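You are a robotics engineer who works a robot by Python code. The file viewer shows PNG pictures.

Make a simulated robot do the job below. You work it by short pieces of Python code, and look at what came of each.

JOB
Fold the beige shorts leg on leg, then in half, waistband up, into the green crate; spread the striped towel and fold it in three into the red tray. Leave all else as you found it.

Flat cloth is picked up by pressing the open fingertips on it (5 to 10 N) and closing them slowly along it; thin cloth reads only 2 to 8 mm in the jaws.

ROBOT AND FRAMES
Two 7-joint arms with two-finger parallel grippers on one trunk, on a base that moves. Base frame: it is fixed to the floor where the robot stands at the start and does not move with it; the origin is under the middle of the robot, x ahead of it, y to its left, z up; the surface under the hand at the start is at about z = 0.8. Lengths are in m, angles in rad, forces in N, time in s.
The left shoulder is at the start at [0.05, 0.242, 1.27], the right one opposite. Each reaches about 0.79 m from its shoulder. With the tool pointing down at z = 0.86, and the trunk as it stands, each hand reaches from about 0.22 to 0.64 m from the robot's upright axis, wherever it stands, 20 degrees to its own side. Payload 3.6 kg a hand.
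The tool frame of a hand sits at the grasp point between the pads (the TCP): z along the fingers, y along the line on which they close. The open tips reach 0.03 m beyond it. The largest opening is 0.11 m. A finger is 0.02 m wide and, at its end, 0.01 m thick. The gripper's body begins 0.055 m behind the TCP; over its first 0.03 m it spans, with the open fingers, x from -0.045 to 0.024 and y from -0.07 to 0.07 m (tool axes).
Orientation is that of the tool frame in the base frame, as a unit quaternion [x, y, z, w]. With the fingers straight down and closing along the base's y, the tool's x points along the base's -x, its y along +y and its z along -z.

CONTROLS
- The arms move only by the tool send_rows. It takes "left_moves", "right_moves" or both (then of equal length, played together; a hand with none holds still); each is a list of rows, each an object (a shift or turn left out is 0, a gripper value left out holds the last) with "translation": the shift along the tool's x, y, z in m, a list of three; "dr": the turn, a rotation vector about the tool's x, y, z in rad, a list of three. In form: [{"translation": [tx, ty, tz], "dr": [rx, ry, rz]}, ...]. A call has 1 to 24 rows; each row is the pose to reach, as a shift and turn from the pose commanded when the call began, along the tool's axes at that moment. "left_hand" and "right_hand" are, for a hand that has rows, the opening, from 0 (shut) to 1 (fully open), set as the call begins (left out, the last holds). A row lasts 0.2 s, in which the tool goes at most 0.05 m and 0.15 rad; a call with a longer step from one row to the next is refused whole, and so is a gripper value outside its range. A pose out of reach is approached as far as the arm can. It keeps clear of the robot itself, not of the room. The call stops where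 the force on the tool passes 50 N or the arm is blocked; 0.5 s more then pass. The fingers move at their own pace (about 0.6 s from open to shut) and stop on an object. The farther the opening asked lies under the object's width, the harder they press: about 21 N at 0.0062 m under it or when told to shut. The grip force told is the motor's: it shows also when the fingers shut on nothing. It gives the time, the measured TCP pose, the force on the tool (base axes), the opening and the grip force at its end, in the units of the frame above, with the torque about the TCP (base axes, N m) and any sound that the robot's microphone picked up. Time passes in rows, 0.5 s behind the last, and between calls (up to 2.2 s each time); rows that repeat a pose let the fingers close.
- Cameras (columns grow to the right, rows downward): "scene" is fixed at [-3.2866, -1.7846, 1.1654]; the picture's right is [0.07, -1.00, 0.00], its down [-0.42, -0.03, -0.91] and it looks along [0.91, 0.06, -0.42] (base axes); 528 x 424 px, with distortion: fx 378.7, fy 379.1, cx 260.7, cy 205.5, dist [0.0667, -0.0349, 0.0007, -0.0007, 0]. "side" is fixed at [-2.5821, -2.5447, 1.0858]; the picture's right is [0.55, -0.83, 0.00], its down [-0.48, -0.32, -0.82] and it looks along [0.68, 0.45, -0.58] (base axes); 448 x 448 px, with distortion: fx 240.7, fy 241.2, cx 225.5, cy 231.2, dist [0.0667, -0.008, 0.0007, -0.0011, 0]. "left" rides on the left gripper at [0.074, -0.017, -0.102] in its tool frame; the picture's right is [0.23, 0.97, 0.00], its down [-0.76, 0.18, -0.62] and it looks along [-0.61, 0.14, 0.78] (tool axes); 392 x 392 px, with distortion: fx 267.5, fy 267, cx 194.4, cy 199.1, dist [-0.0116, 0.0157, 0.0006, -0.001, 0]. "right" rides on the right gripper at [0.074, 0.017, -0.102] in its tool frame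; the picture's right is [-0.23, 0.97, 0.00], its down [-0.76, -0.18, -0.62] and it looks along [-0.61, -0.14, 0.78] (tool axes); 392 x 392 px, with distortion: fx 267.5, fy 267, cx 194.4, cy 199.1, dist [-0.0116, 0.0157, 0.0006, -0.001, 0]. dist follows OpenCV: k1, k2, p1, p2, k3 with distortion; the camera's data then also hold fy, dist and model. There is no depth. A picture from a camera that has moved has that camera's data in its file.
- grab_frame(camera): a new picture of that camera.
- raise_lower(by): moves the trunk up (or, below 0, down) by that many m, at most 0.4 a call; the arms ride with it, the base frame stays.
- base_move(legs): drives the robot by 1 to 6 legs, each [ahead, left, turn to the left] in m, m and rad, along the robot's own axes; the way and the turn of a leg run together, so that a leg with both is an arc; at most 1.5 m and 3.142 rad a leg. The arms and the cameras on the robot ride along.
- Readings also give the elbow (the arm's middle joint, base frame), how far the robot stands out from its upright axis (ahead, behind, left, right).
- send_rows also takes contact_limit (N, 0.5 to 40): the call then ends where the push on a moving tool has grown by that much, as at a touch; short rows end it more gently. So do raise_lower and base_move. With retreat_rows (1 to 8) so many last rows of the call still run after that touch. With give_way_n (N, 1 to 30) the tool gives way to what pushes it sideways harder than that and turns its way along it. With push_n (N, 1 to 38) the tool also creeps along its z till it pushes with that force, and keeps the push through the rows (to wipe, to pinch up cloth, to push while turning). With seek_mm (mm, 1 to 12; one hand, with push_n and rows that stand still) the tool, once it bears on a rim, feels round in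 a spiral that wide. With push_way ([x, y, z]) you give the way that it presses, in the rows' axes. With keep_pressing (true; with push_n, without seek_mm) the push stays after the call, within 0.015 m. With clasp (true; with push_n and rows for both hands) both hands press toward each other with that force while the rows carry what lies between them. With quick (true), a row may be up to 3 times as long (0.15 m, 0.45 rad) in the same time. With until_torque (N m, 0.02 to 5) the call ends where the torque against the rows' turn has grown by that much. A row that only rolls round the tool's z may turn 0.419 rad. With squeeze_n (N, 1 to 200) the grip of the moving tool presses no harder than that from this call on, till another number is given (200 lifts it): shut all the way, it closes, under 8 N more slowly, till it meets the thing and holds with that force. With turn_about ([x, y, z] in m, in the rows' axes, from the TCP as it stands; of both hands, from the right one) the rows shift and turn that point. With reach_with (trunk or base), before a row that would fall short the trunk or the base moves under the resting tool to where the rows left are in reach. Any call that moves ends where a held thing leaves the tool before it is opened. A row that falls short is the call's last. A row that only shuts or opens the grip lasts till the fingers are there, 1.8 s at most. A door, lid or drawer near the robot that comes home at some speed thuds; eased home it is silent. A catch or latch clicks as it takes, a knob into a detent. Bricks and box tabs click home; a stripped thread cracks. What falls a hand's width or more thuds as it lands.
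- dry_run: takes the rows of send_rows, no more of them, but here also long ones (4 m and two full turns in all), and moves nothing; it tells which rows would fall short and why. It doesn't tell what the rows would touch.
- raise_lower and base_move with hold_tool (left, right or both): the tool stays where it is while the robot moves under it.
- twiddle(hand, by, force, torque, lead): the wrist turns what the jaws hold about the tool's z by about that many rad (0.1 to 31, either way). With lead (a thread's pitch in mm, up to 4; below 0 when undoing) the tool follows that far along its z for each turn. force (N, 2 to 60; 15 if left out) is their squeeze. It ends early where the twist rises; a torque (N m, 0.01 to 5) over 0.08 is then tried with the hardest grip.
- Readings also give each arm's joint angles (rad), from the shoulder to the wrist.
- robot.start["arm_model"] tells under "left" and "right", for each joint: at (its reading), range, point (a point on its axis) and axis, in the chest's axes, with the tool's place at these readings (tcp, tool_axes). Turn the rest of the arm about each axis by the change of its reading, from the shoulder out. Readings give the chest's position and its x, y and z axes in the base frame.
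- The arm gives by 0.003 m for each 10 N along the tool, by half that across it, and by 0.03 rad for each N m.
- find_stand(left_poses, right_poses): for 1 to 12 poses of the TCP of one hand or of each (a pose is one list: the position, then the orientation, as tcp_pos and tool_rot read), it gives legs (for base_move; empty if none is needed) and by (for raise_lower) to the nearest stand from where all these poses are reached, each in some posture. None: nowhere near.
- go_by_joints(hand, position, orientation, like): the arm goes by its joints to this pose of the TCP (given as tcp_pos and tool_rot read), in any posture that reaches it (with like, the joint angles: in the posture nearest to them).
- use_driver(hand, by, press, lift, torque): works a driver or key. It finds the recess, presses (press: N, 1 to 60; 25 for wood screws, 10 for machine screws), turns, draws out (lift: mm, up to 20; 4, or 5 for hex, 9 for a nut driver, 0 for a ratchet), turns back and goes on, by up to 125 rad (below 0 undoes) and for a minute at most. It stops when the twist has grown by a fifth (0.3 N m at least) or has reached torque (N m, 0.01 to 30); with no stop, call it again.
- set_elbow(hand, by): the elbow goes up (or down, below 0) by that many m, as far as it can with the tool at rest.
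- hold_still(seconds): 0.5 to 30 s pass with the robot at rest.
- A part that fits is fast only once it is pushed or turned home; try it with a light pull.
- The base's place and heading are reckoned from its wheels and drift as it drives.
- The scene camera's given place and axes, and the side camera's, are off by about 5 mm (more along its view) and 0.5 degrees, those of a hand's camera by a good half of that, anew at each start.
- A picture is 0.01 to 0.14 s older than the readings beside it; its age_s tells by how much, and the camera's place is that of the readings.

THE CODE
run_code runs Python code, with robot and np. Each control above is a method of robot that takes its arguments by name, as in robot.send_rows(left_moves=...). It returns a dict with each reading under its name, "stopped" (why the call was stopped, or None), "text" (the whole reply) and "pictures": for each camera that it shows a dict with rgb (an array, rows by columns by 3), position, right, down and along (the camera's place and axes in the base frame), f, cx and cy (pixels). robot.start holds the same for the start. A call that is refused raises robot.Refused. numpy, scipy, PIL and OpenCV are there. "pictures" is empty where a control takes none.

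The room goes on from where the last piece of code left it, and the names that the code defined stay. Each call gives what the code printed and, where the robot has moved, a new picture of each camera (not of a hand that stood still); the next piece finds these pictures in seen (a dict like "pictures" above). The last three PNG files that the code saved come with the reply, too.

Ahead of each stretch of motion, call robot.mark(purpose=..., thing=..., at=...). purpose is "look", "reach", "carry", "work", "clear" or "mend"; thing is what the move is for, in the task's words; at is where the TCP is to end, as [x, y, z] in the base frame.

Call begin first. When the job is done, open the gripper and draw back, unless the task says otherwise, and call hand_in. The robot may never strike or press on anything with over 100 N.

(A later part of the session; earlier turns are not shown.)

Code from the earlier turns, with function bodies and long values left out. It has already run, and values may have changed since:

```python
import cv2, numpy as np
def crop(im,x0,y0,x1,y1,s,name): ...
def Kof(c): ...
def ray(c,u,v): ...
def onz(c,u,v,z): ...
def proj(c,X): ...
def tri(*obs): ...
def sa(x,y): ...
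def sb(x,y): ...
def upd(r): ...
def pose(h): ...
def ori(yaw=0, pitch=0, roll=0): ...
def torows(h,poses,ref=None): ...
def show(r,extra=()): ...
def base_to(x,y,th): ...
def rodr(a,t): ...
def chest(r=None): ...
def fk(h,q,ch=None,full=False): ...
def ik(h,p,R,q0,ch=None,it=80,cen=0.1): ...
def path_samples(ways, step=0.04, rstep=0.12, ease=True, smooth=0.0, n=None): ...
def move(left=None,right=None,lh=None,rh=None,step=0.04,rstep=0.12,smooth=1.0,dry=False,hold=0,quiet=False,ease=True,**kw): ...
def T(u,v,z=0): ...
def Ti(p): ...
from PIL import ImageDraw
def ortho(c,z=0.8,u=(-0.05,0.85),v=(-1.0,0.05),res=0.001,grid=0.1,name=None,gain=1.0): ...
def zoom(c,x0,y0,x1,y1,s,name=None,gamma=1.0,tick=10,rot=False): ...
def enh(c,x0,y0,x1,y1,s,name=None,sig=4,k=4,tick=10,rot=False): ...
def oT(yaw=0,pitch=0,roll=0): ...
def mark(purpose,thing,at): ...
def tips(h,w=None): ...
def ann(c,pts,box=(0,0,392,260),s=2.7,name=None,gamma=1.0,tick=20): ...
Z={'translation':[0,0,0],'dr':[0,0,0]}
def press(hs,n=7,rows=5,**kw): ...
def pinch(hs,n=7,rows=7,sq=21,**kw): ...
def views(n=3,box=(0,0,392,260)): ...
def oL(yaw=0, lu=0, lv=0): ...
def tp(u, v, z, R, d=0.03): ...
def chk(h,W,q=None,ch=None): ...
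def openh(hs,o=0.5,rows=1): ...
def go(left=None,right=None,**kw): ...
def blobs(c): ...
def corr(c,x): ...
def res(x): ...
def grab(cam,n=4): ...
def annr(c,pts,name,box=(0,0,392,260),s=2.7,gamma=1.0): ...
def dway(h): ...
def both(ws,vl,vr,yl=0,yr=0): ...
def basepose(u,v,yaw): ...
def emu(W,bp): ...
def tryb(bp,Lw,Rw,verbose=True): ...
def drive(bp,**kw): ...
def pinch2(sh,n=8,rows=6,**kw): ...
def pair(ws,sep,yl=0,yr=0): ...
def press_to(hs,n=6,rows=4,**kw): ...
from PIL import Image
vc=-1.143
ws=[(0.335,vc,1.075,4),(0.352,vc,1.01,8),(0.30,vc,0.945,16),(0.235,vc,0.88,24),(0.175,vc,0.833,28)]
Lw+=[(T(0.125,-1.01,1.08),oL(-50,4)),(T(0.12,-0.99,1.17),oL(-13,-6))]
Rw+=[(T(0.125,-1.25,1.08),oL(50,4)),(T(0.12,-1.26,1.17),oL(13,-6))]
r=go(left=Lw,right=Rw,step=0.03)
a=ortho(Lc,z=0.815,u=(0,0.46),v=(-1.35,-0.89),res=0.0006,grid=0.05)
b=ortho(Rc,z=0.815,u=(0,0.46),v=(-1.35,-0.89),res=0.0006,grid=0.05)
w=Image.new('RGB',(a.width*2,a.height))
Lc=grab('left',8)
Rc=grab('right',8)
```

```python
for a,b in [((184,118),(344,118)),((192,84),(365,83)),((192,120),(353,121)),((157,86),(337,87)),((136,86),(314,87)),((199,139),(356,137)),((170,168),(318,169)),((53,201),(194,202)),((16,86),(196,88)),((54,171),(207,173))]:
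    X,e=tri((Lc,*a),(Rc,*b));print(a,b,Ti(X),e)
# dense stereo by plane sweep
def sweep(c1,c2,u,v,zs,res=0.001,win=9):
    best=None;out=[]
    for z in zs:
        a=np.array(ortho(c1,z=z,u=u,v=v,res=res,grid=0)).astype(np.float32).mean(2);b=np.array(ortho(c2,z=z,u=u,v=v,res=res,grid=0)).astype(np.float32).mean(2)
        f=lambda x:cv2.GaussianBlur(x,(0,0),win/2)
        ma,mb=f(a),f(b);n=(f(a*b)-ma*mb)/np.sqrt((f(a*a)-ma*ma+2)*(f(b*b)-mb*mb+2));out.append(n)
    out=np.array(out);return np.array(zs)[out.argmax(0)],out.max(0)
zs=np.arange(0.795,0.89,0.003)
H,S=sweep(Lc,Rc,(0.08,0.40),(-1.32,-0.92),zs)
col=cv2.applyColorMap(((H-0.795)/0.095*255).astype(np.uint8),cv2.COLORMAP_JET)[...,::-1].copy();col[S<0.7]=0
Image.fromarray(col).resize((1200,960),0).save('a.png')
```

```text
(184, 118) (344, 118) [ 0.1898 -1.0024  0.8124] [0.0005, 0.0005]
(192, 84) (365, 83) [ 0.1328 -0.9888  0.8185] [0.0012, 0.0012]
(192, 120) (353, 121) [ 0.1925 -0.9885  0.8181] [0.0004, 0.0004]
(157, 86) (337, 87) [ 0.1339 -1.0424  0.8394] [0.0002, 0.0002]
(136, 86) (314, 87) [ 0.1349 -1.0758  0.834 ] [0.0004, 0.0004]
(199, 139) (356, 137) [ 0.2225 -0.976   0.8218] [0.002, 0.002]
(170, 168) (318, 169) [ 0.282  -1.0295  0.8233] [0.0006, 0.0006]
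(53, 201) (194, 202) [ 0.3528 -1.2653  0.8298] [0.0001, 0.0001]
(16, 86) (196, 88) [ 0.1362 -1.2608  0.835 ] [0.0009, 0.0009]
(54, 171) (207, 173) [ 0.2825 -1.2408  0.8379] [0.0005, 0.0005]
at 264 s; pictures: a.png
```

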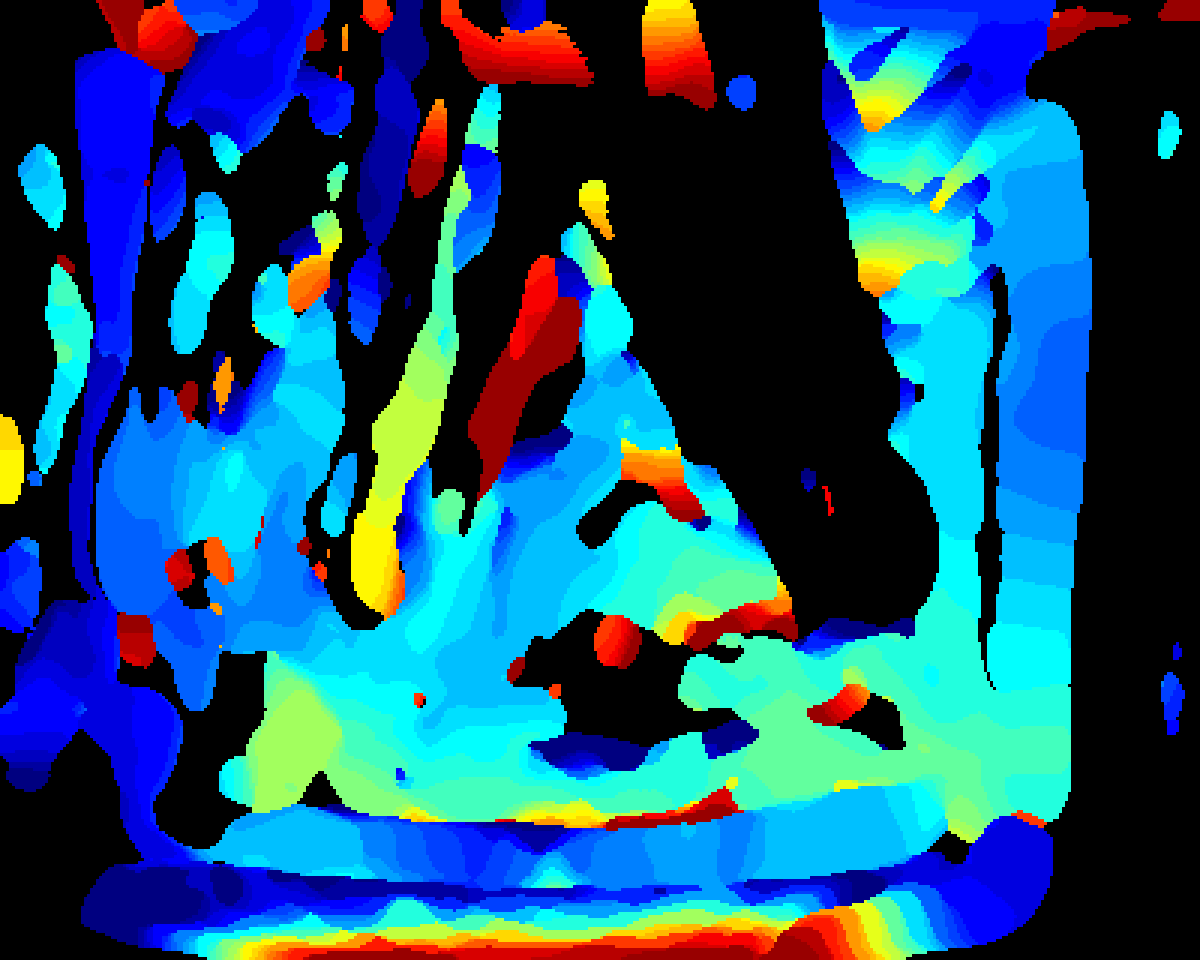

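```python
W=[tp(0.26,-1.09,0.93,oL(-90,0))]
mark('reach','beige shorts',tp(0.26,-1.10,0.835,oL(-90,0))[0])
r=go(left=W,lh=0.8)
Lc=grab('left',6);Rc=grab('right',6)
zoom(Lc,0,0,392,260,3,'a.png',gamma=0.7,rot=True,tick=20)
zoom(Rc,150,40,392,240,4,'b.png',gamma=0.7,rot=True,tick=20)
ortho(Lc,z=0.83,u=(0.05,0.42),v=(-1.3,-0.9),res=0.0005,grid=0.05,name='c.png',gain=1.3)
```

```text
dry 13 every row is in reach
left: p=[ 0.4816 -1.332   0.9594] F=[0.2, 0.0, 0.7] w=0.0876 ff=0.2 elb=[0.333, -1.0858, 1.1279] q=[1.147, -0.066, -1.14, 1.11, 1.641, -2.126, 0.164]
right: p=[ 0.3262 -1.4884  1.17  ] F=[0.2, -0.3, -0.2] w=0.0286 ff=0.1 elb=[0.2129, -1.7378, 1.287] q=[1.71, 0.888, -1.311, 2.14, 2.717, -2.318, 1.929]
t=267.0 stopped=None base=[-0.0125, -1.2501, -0.097] chest=[0.0209, -1.2513, 1.269]
  > left joints allow a turn about the tool's z of: [3.142, -2.793]
at 267 s; pictures: scene, left, side, a.png, b.png, c.png
```

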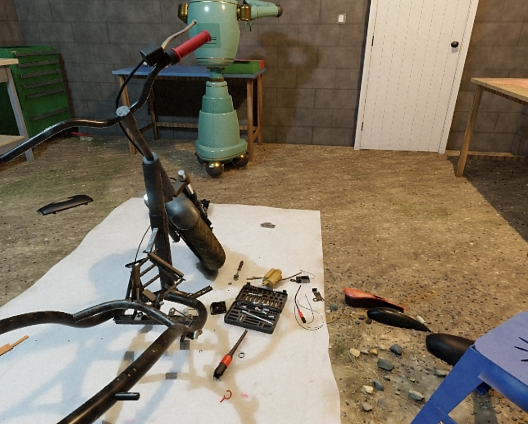

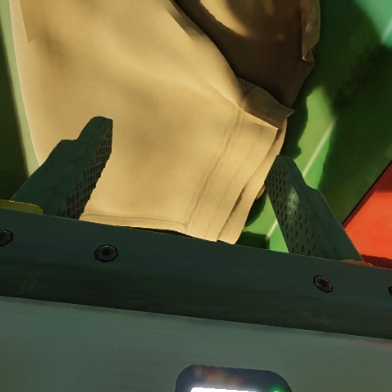

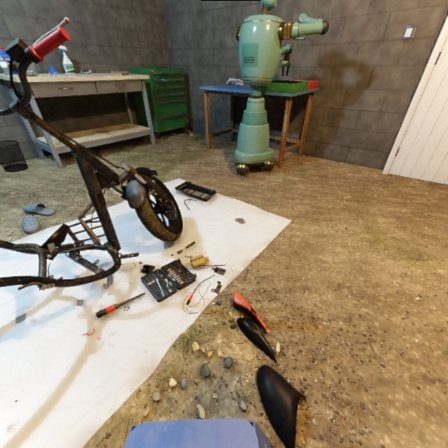

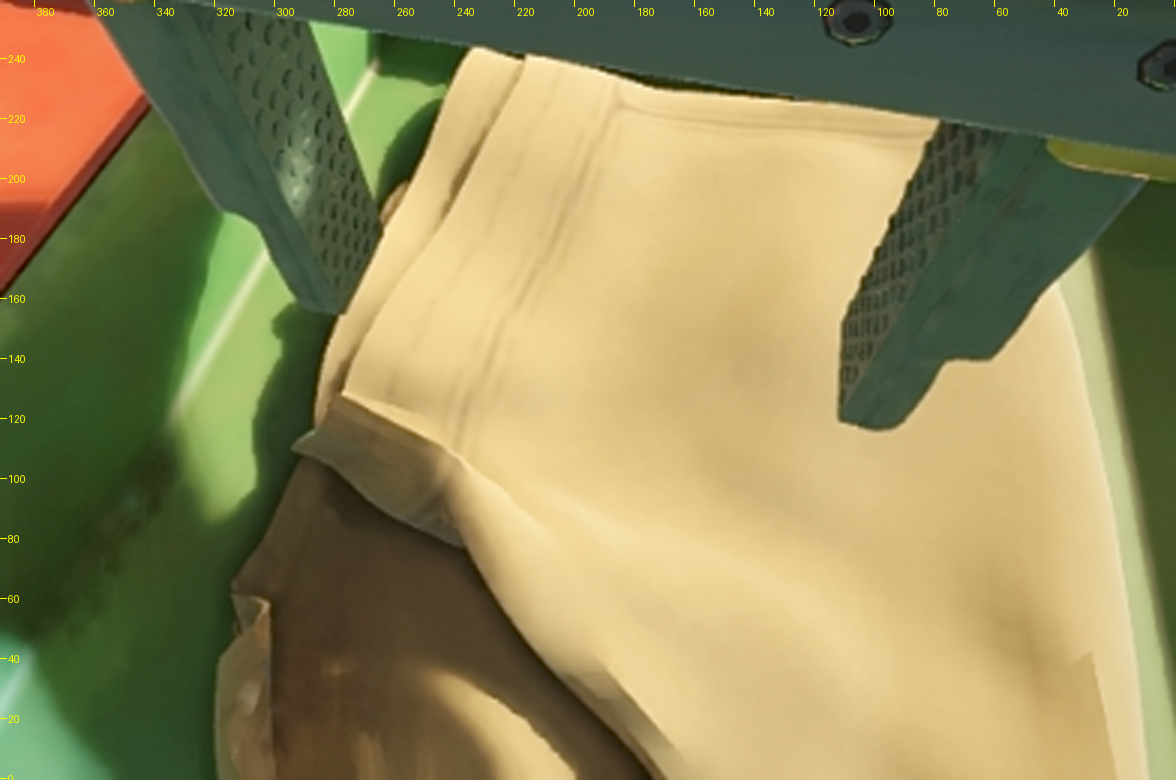

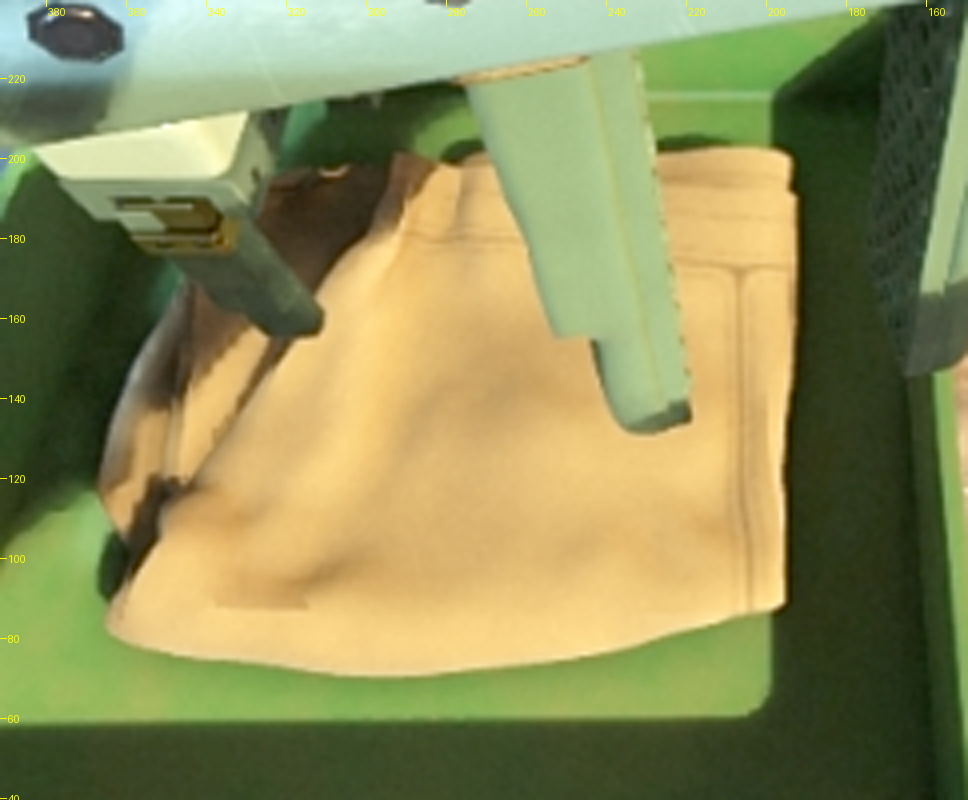

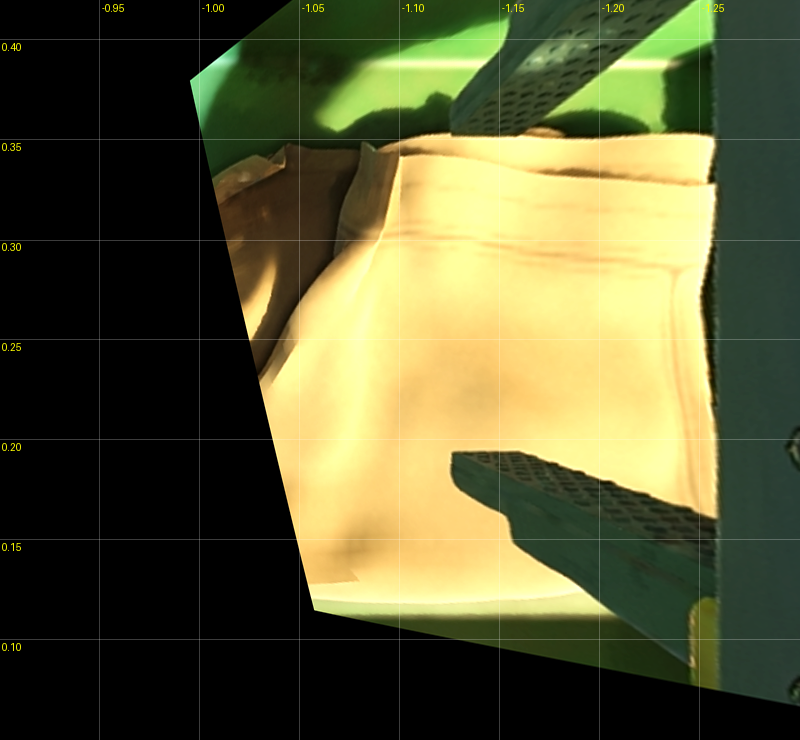

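```python
import os, glob
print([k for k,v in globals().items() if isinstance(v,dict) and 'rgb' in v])
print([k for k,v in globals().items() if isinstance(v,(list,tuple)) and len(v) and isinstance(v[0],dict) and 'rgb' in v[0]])
print(sorted([(int(os.path.getmtime(f))%100000,f) for f in glob.glob('*.png')]))
```

```text
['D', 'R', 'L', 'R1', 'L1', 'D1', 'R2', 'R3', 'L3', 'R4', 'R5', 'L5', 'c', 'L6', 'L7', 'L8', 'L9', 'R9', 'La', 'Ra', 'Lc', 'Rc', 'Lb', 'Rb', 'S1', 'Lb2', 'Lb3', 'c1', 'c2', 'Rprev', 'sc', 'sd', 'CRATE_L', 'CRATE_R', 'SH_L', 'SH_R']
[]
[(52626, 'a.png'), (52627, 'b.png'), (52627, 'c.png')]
at 267 s; pictures: none, as the robot has not moved
```

```python
names=['L5','R5','L6','L7','L8','L9','R9','La','Ra','Lb','Rb','Lb2','Lb3','c1','c2','Rprev']
W=Image.new('RGB',(4*450,4*300))
for i,n in enumerate(names):
    im=ortho(globals()[n],z=0.81,u=(0,0.6),v=(-0.9,0),res=0.002,grid=0.1)
    ImageDraw.Draw(im).text((200,280),n,fill=(255,0,0))
    W.paste(im,((i%4)*450,(i//4)*300))
W.save('a.png')
```

```text
at 267 s; pictures: a.png
```

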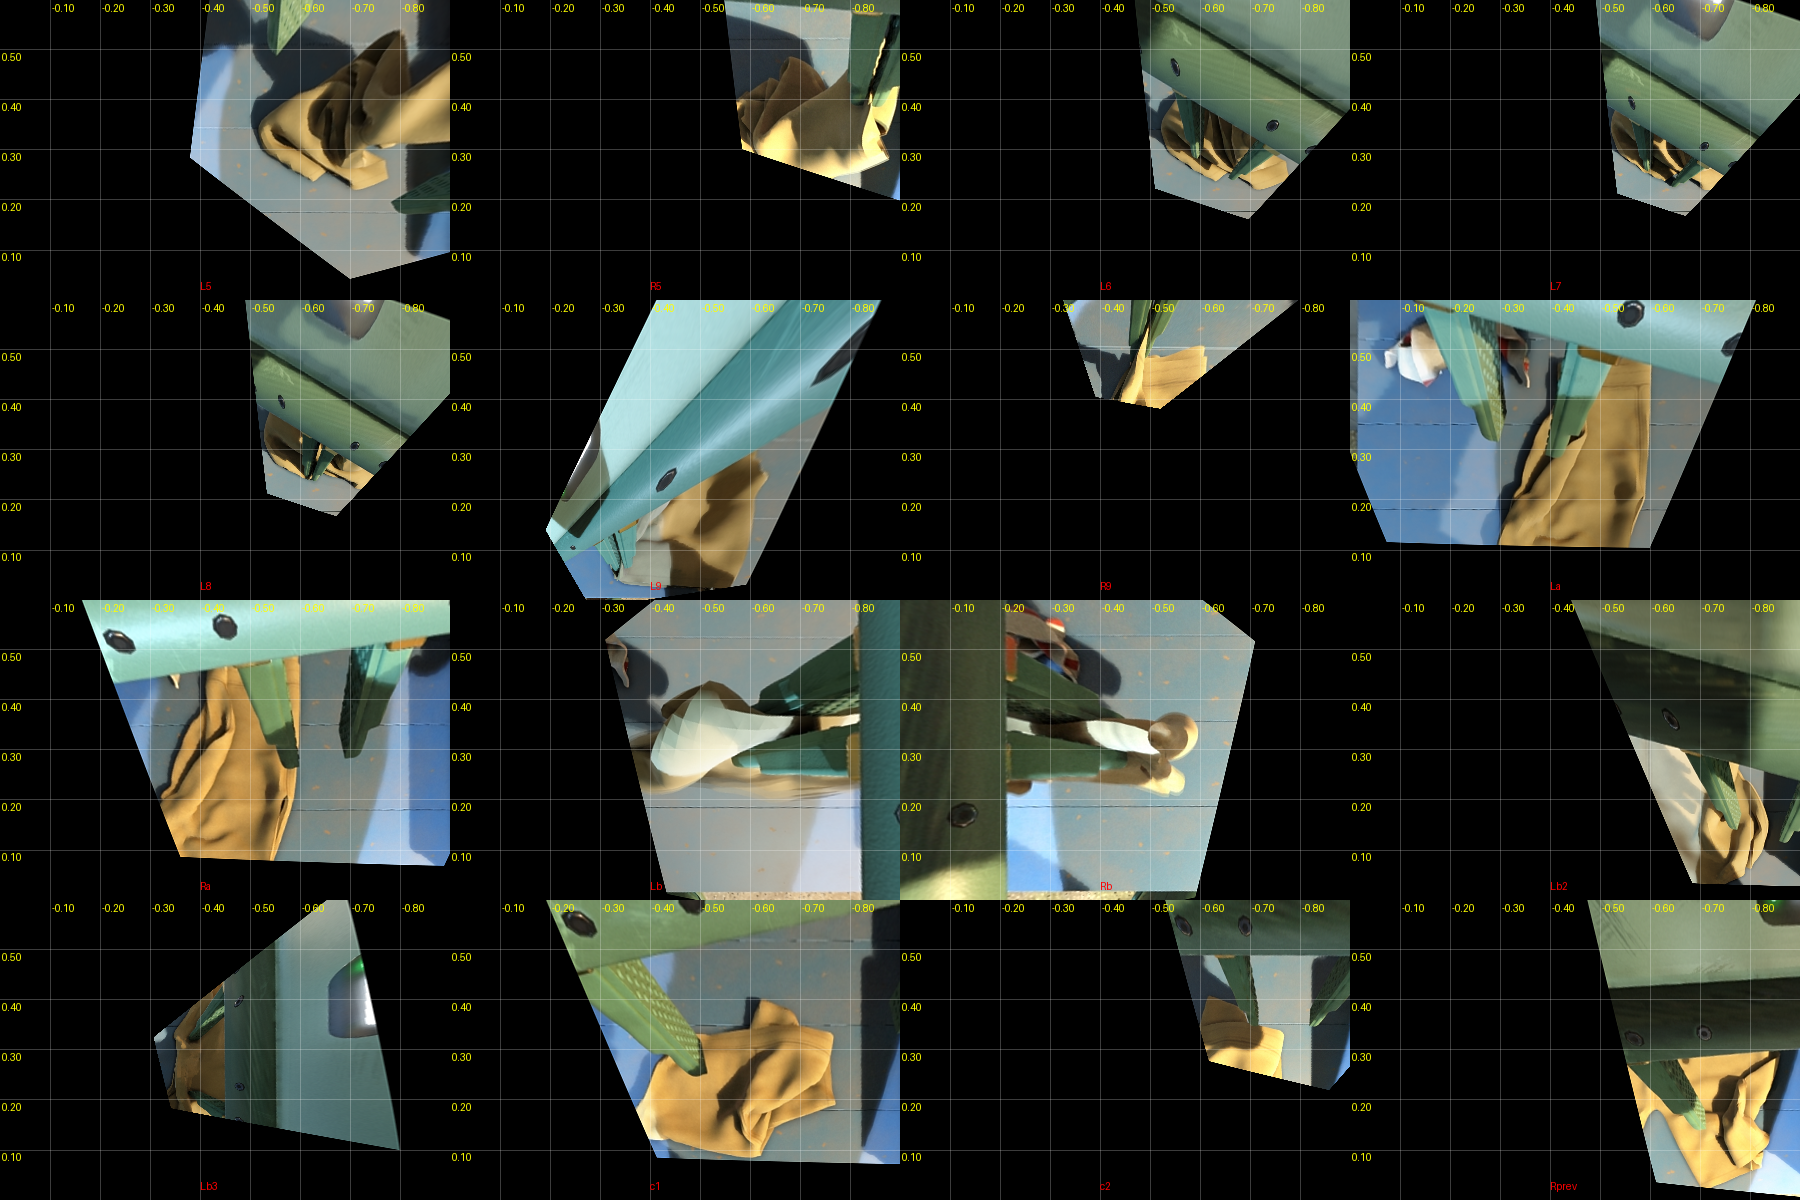

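```python
for a,b in [((293,111),(293,201)),((277,128),(283,198)),((239,108),(291,180)),((236,77),(299,182)),((217,241),(194,191)),((234,244),(195,202)),((314,64),(306,198)),((185,225),(206,172))]:
    X,e=tri((Lc,*a),(Rc,*b));print(a,b,Ti(X),e)
```

```text
(293, 111) (293, 201) [ 0.3372 -1.0755  0.8531] [0.001, 0.001]
(277, 128) (283, 198) [ 0.3335 -1.0937  0.8475] [0.0006, 0.0006]
(239, 108) (291, 180) [ 0.2963 -1.0852  0.8451] [0.0016, 0.0016]
(236, 77) (299, 182) [ 0.2931 -1.0669  0.8451] [0.0059, 0.0059]
(217, 241) (194, 191) [ 0.3325 -1.265   0.8215] [0.0001, 0.0001]
(234, 244) (195, 202) [ 0.3555 -1.2629  0.8248] [0.0009, 0.0009]
(314, 64) (306, 198) [ 0.3443 -1.0425  0.8332] [0.0021, 0.0021]
(185, 225) (206, 172) [ 0.2859 -1.2418  0.8272] [0.0009, 0.0009]
at 267 s; pictures: none, as the robot has not moved
```

```python
R0=oL(-90,0)
W=[tp(0.272,-1.125,0.86,R0),tp(0.272,-1.12,0.826,R0),tp(0.272,-1.08,0.824,R0),tp(0.272,-1.035,0.822,R0),tp(0.268,-1.02,0.87,R0),tp(0.22,-1.0,0.98,oL(-70,0)),(T(0.13,-0.99,1.15),oL(-13,-6))]
mark('work','beige shorts',W[3][0])
r=go(left=W[:4],step=0.02)
mark('clear','beige shorts',W[-1][0])
r=go(left=W[4:],lh=1.0)
Lc=grab('left',6);Rc=grab('right',6)
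zoom(Lc,0,30,260,240,4,'a.png',gamma=0.7,rot=True,tick=20)
zoom(Rc,150,40,392,240,4,'b.png',gamma=0.7,rot=True,tick=20)
```

```text
dry 11 every row is in reach
left: p=[ 0.4996 -1.2798  0.8524] F=[0.2, -0.1, 0.9] w=0.0876 ff=0.0 elb=[0.3139, -1.0589, 1.086] q=[0.997, 0.012, -1.152, 0.979, 1.367, -1.785, -0.159]
right: p=[ 0.3261 -1.4886  1.17  ] F=[0.2, -0.2, -0.1] w=0.0286 ff=0.1 elb=[0.2129, -1.7378, 1.287] q=[1.709, 0.888, -1.311, 2.14, 2.717, -2.318, 1.929]
t=269.5 stopped=None base=[-0.0125, -1.2501, -0.097] chest=[0.0209, -1.2514, 1.269]
  > left joints allow a turn about the tool's z of: [2.793, -3.316]
dry 14 every row is in reach
left: p=[ 0.3649 -1.2204  1.1512] F=[0.2, 0.3, 0.3] w=0.1097 ff=0.1 elb=[0.3637, -0.937, 1.3082] q=[1.785, 0.431, -1.477, 1.925, 2.541, -2.073, 1.984]
right: p=[ 0.3262 -1.4884  1.17  ] F=[0.0, -0.2, -0.2] w=0.0286 ff=0.0 elb=[0.2129, -1.7378, 1.287] q=[1.714, 0.888, -1.311, 2.14, 2.721, -2.318, 1.93]
t=273.0 stopped=None base=[-0.0125, -1.2501, -0.097] chest=[0.021, -1.2512, 1.2679]
  > left joints allow a turn about the tool's z of: [5.585, -1.92]
at 273 s; pictures: scene, left, side, a.png, b.png
```

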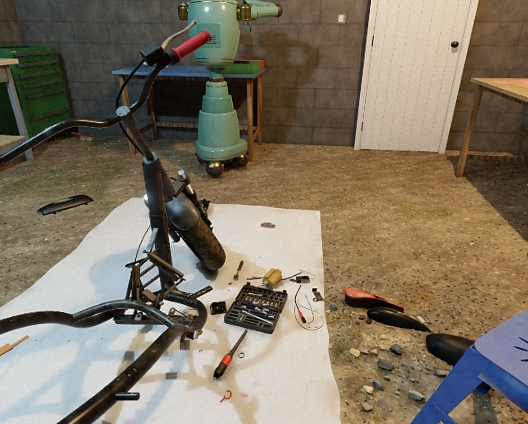

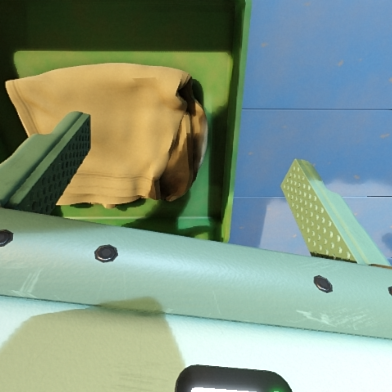

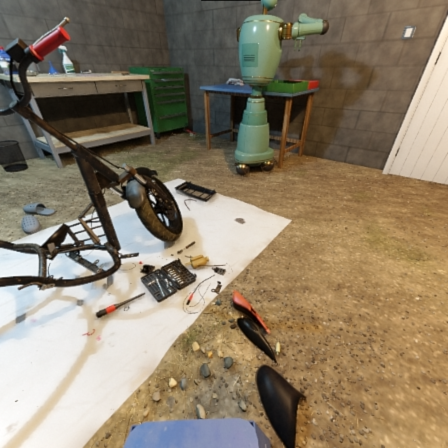

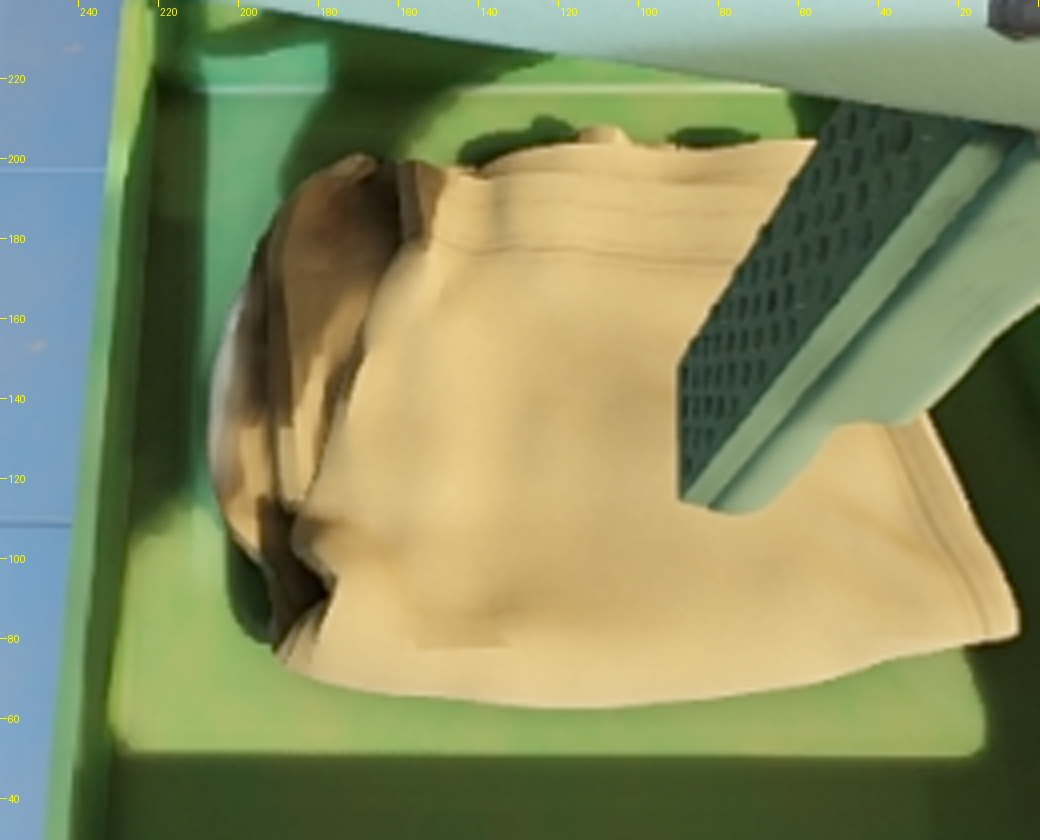

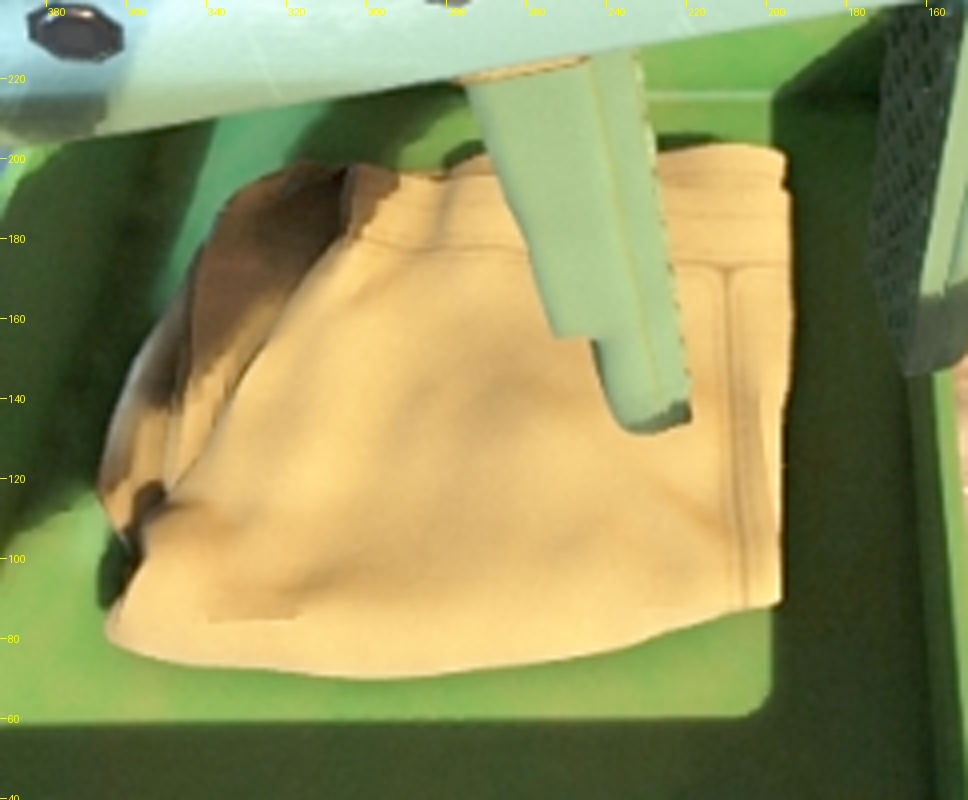

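```python
mark('reach','striped towel',T(0.43,-0.3,0.85))
r=drive(basepose(-0.19,-0.34,0))
Lw=[(T(0.36,-0.11,1.10),oL(-13,4))];Rw=[(T(0.36,-0.34,1.10),oL(13,4))]
r=go(left=Lw,right=Rw,rh=1.0)
Lc=grab('left',8);Rc=grab('right',8)
zoom(Lc,0,0,392,260,3.5,'a.png',gamma=0.8,rot=True,tick=20)
zoom(Rc,0,0,392,260,3.5,'b.png',gamma=0.8,rot=True,tick=20)
a=ortho(Lc,z=0.815,u=(0.33,0.70),v=(-0.45,0),res=0.0006,grid=0.05);b=ortho(Rc,z=0.815,u=(0.33,0.70),v=(-0.45,0),res=0.0006,grid=0.05)
w=Image.new('RGB',(a.width*2,a.height));w.paste(a,(0,0));w.paste(b,(a.width,0));w.save('c.png')
TL0,TR0=Lc,Rc
```

```text
left: p=[ 0.4821 -0.4937  1.1505] F=[-0.1, 0.4, 0.5] w=0.1097 ff=0.2 elb=[0.48, -0.2109, 1.3071] q=[1.784, 0.431, -1.477, 1.923, 2.541, -2.073, 1.981]
right: p=[ 0.4449 -0.7623  1.1702] F=[-0.3, -0.5, -0.3] w=0.0286 ff=0.1 elb=[0.3329, -1.0132, 1.2869] q=[1.714, 0.888, -1.311, 2.14, 2.721, -2.318, 1.93]
t=277.6 stopped=None base=[0.1083, -0.5291, -0.091] chest=[0.1384, -0.5265, 1.2682]
base in table [-0.1921 -0.3278] 0.48608406430950885
dry 8 every row is in reach
left: p=[ 0.6793 -0.3677  1.1003] F=[0.1, 0.5, 0.1] w=0.1097 ff=0.1 elb=[0.465, -0.1651, 1.237] q=[1.513, 0.583, -1.267, 1.415, 2.112, -2.143, 1.293]
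right: p=[ 0.656  -0.5975  1.0999] F=[-0.4, -0.5, -0.3] w=0.11 ff=0.1 elb=[0.446, -0.7972, 1.226] q=[1.489, 0.084, -1.19, 1.138, 2.007, -2.251, 1.56]
t=279.7 stopped=None base=[0.1083, -0.5294, -0.091] chest=[0.1384, -0.5278, 1.2685]
  > left joints allow a turn about the tool's z of: [4.538, -1.92]
  > right joints allow a turn about the tool's z of: [1.571, -4.712]
at 280 s; pictures: scene, right, left, side, a.png, b.png, c.png
```

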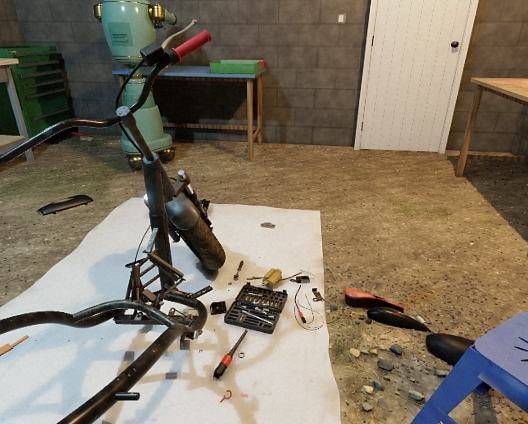

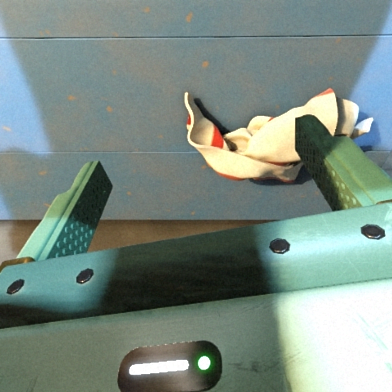

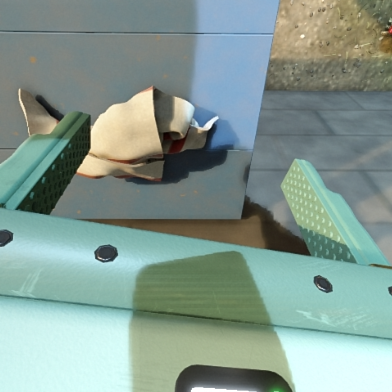

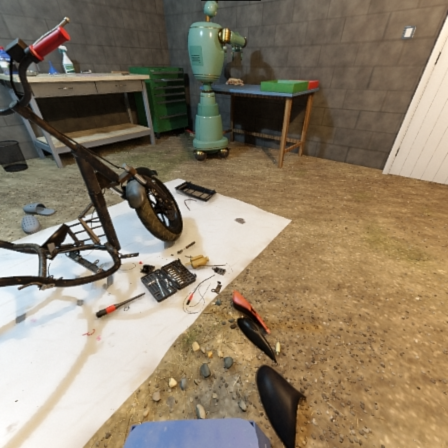

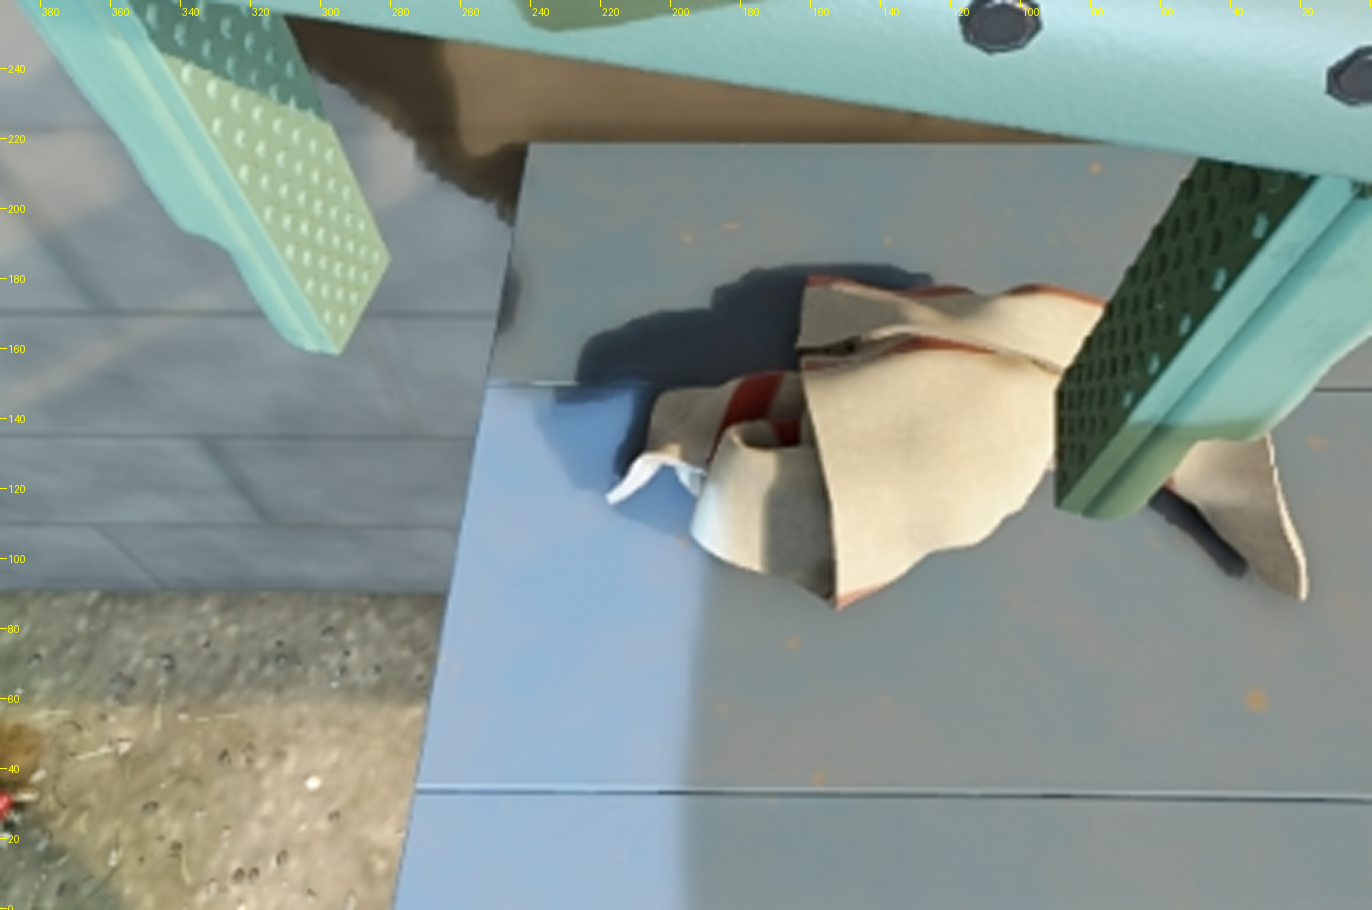

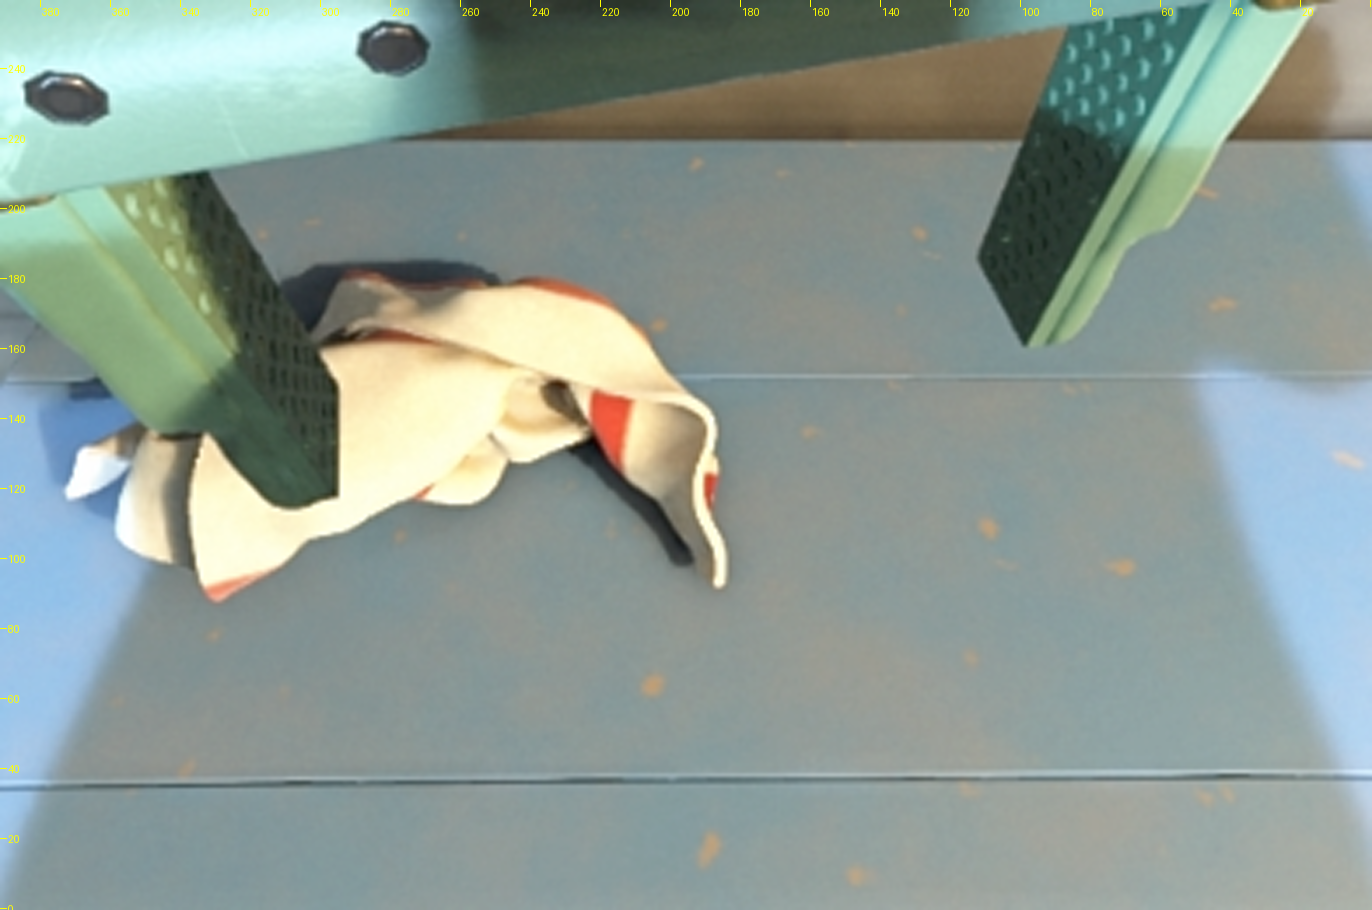

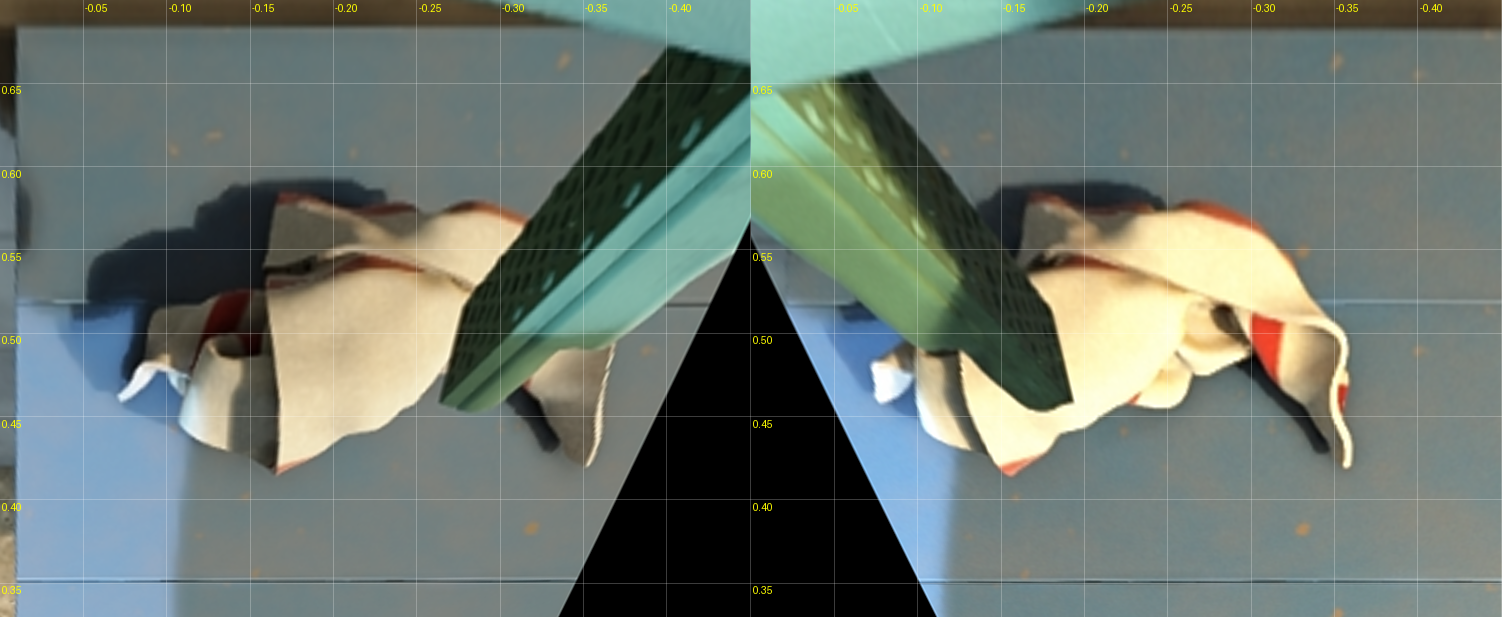

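```python
Lc=grab('left',12);Rc=grab('right',12)
zoom(Lc,80,75,230,195,9,'a.png',gamma=0.8,rot=True)
zoom(Rc,175,75,385,195,7,'b.png',gamma=1.2,rot=True)
for n,a,b in [('Rcorner',(19,88),(186,92)),('Lcorner',(218,116),(372,118)),('red',(153,86),(330,88)),('far',(160,179),(291,181)),('edge top',(29,135),(189,136)),('x',(193,106),(358,106))]:
    X,e=tri((Lc,*a),(Rc,*b));print(n,Ti(X),e)
Dc=grab('side',8);Sc=grab('scene',8)
a=zoom(Dc,215,65,265,95,14);b=zoom(Sc,130,50,200,80,12)
w=Image.new('RGB',(a.width+b.width,a.height));w.paste(a,(0,0));w.paste(b,(a.width,0));w.save('c.png')
```

```text
Rcorner [ 0.4232 -0.3575  0.8064] [0.0001, 0.0001]
Lcorner [ 0.4644 -0.0699  0.8058] [0.0001, 0.0001]
red [ 0.41   -0.1623  0.8312] [0.0006, 0.0006]
far [ 0.5847 -0.1685  0.8104] [0.0004, 0.0004]
edge top [ 0.4803 -0.3538  0.8353] [0.0015, 0.0015]
x [ 0.4401 -0.1087  0.8218] [0.0015, 0.0015]
at 280 s; pictures: a.png, b.png, c.png
```

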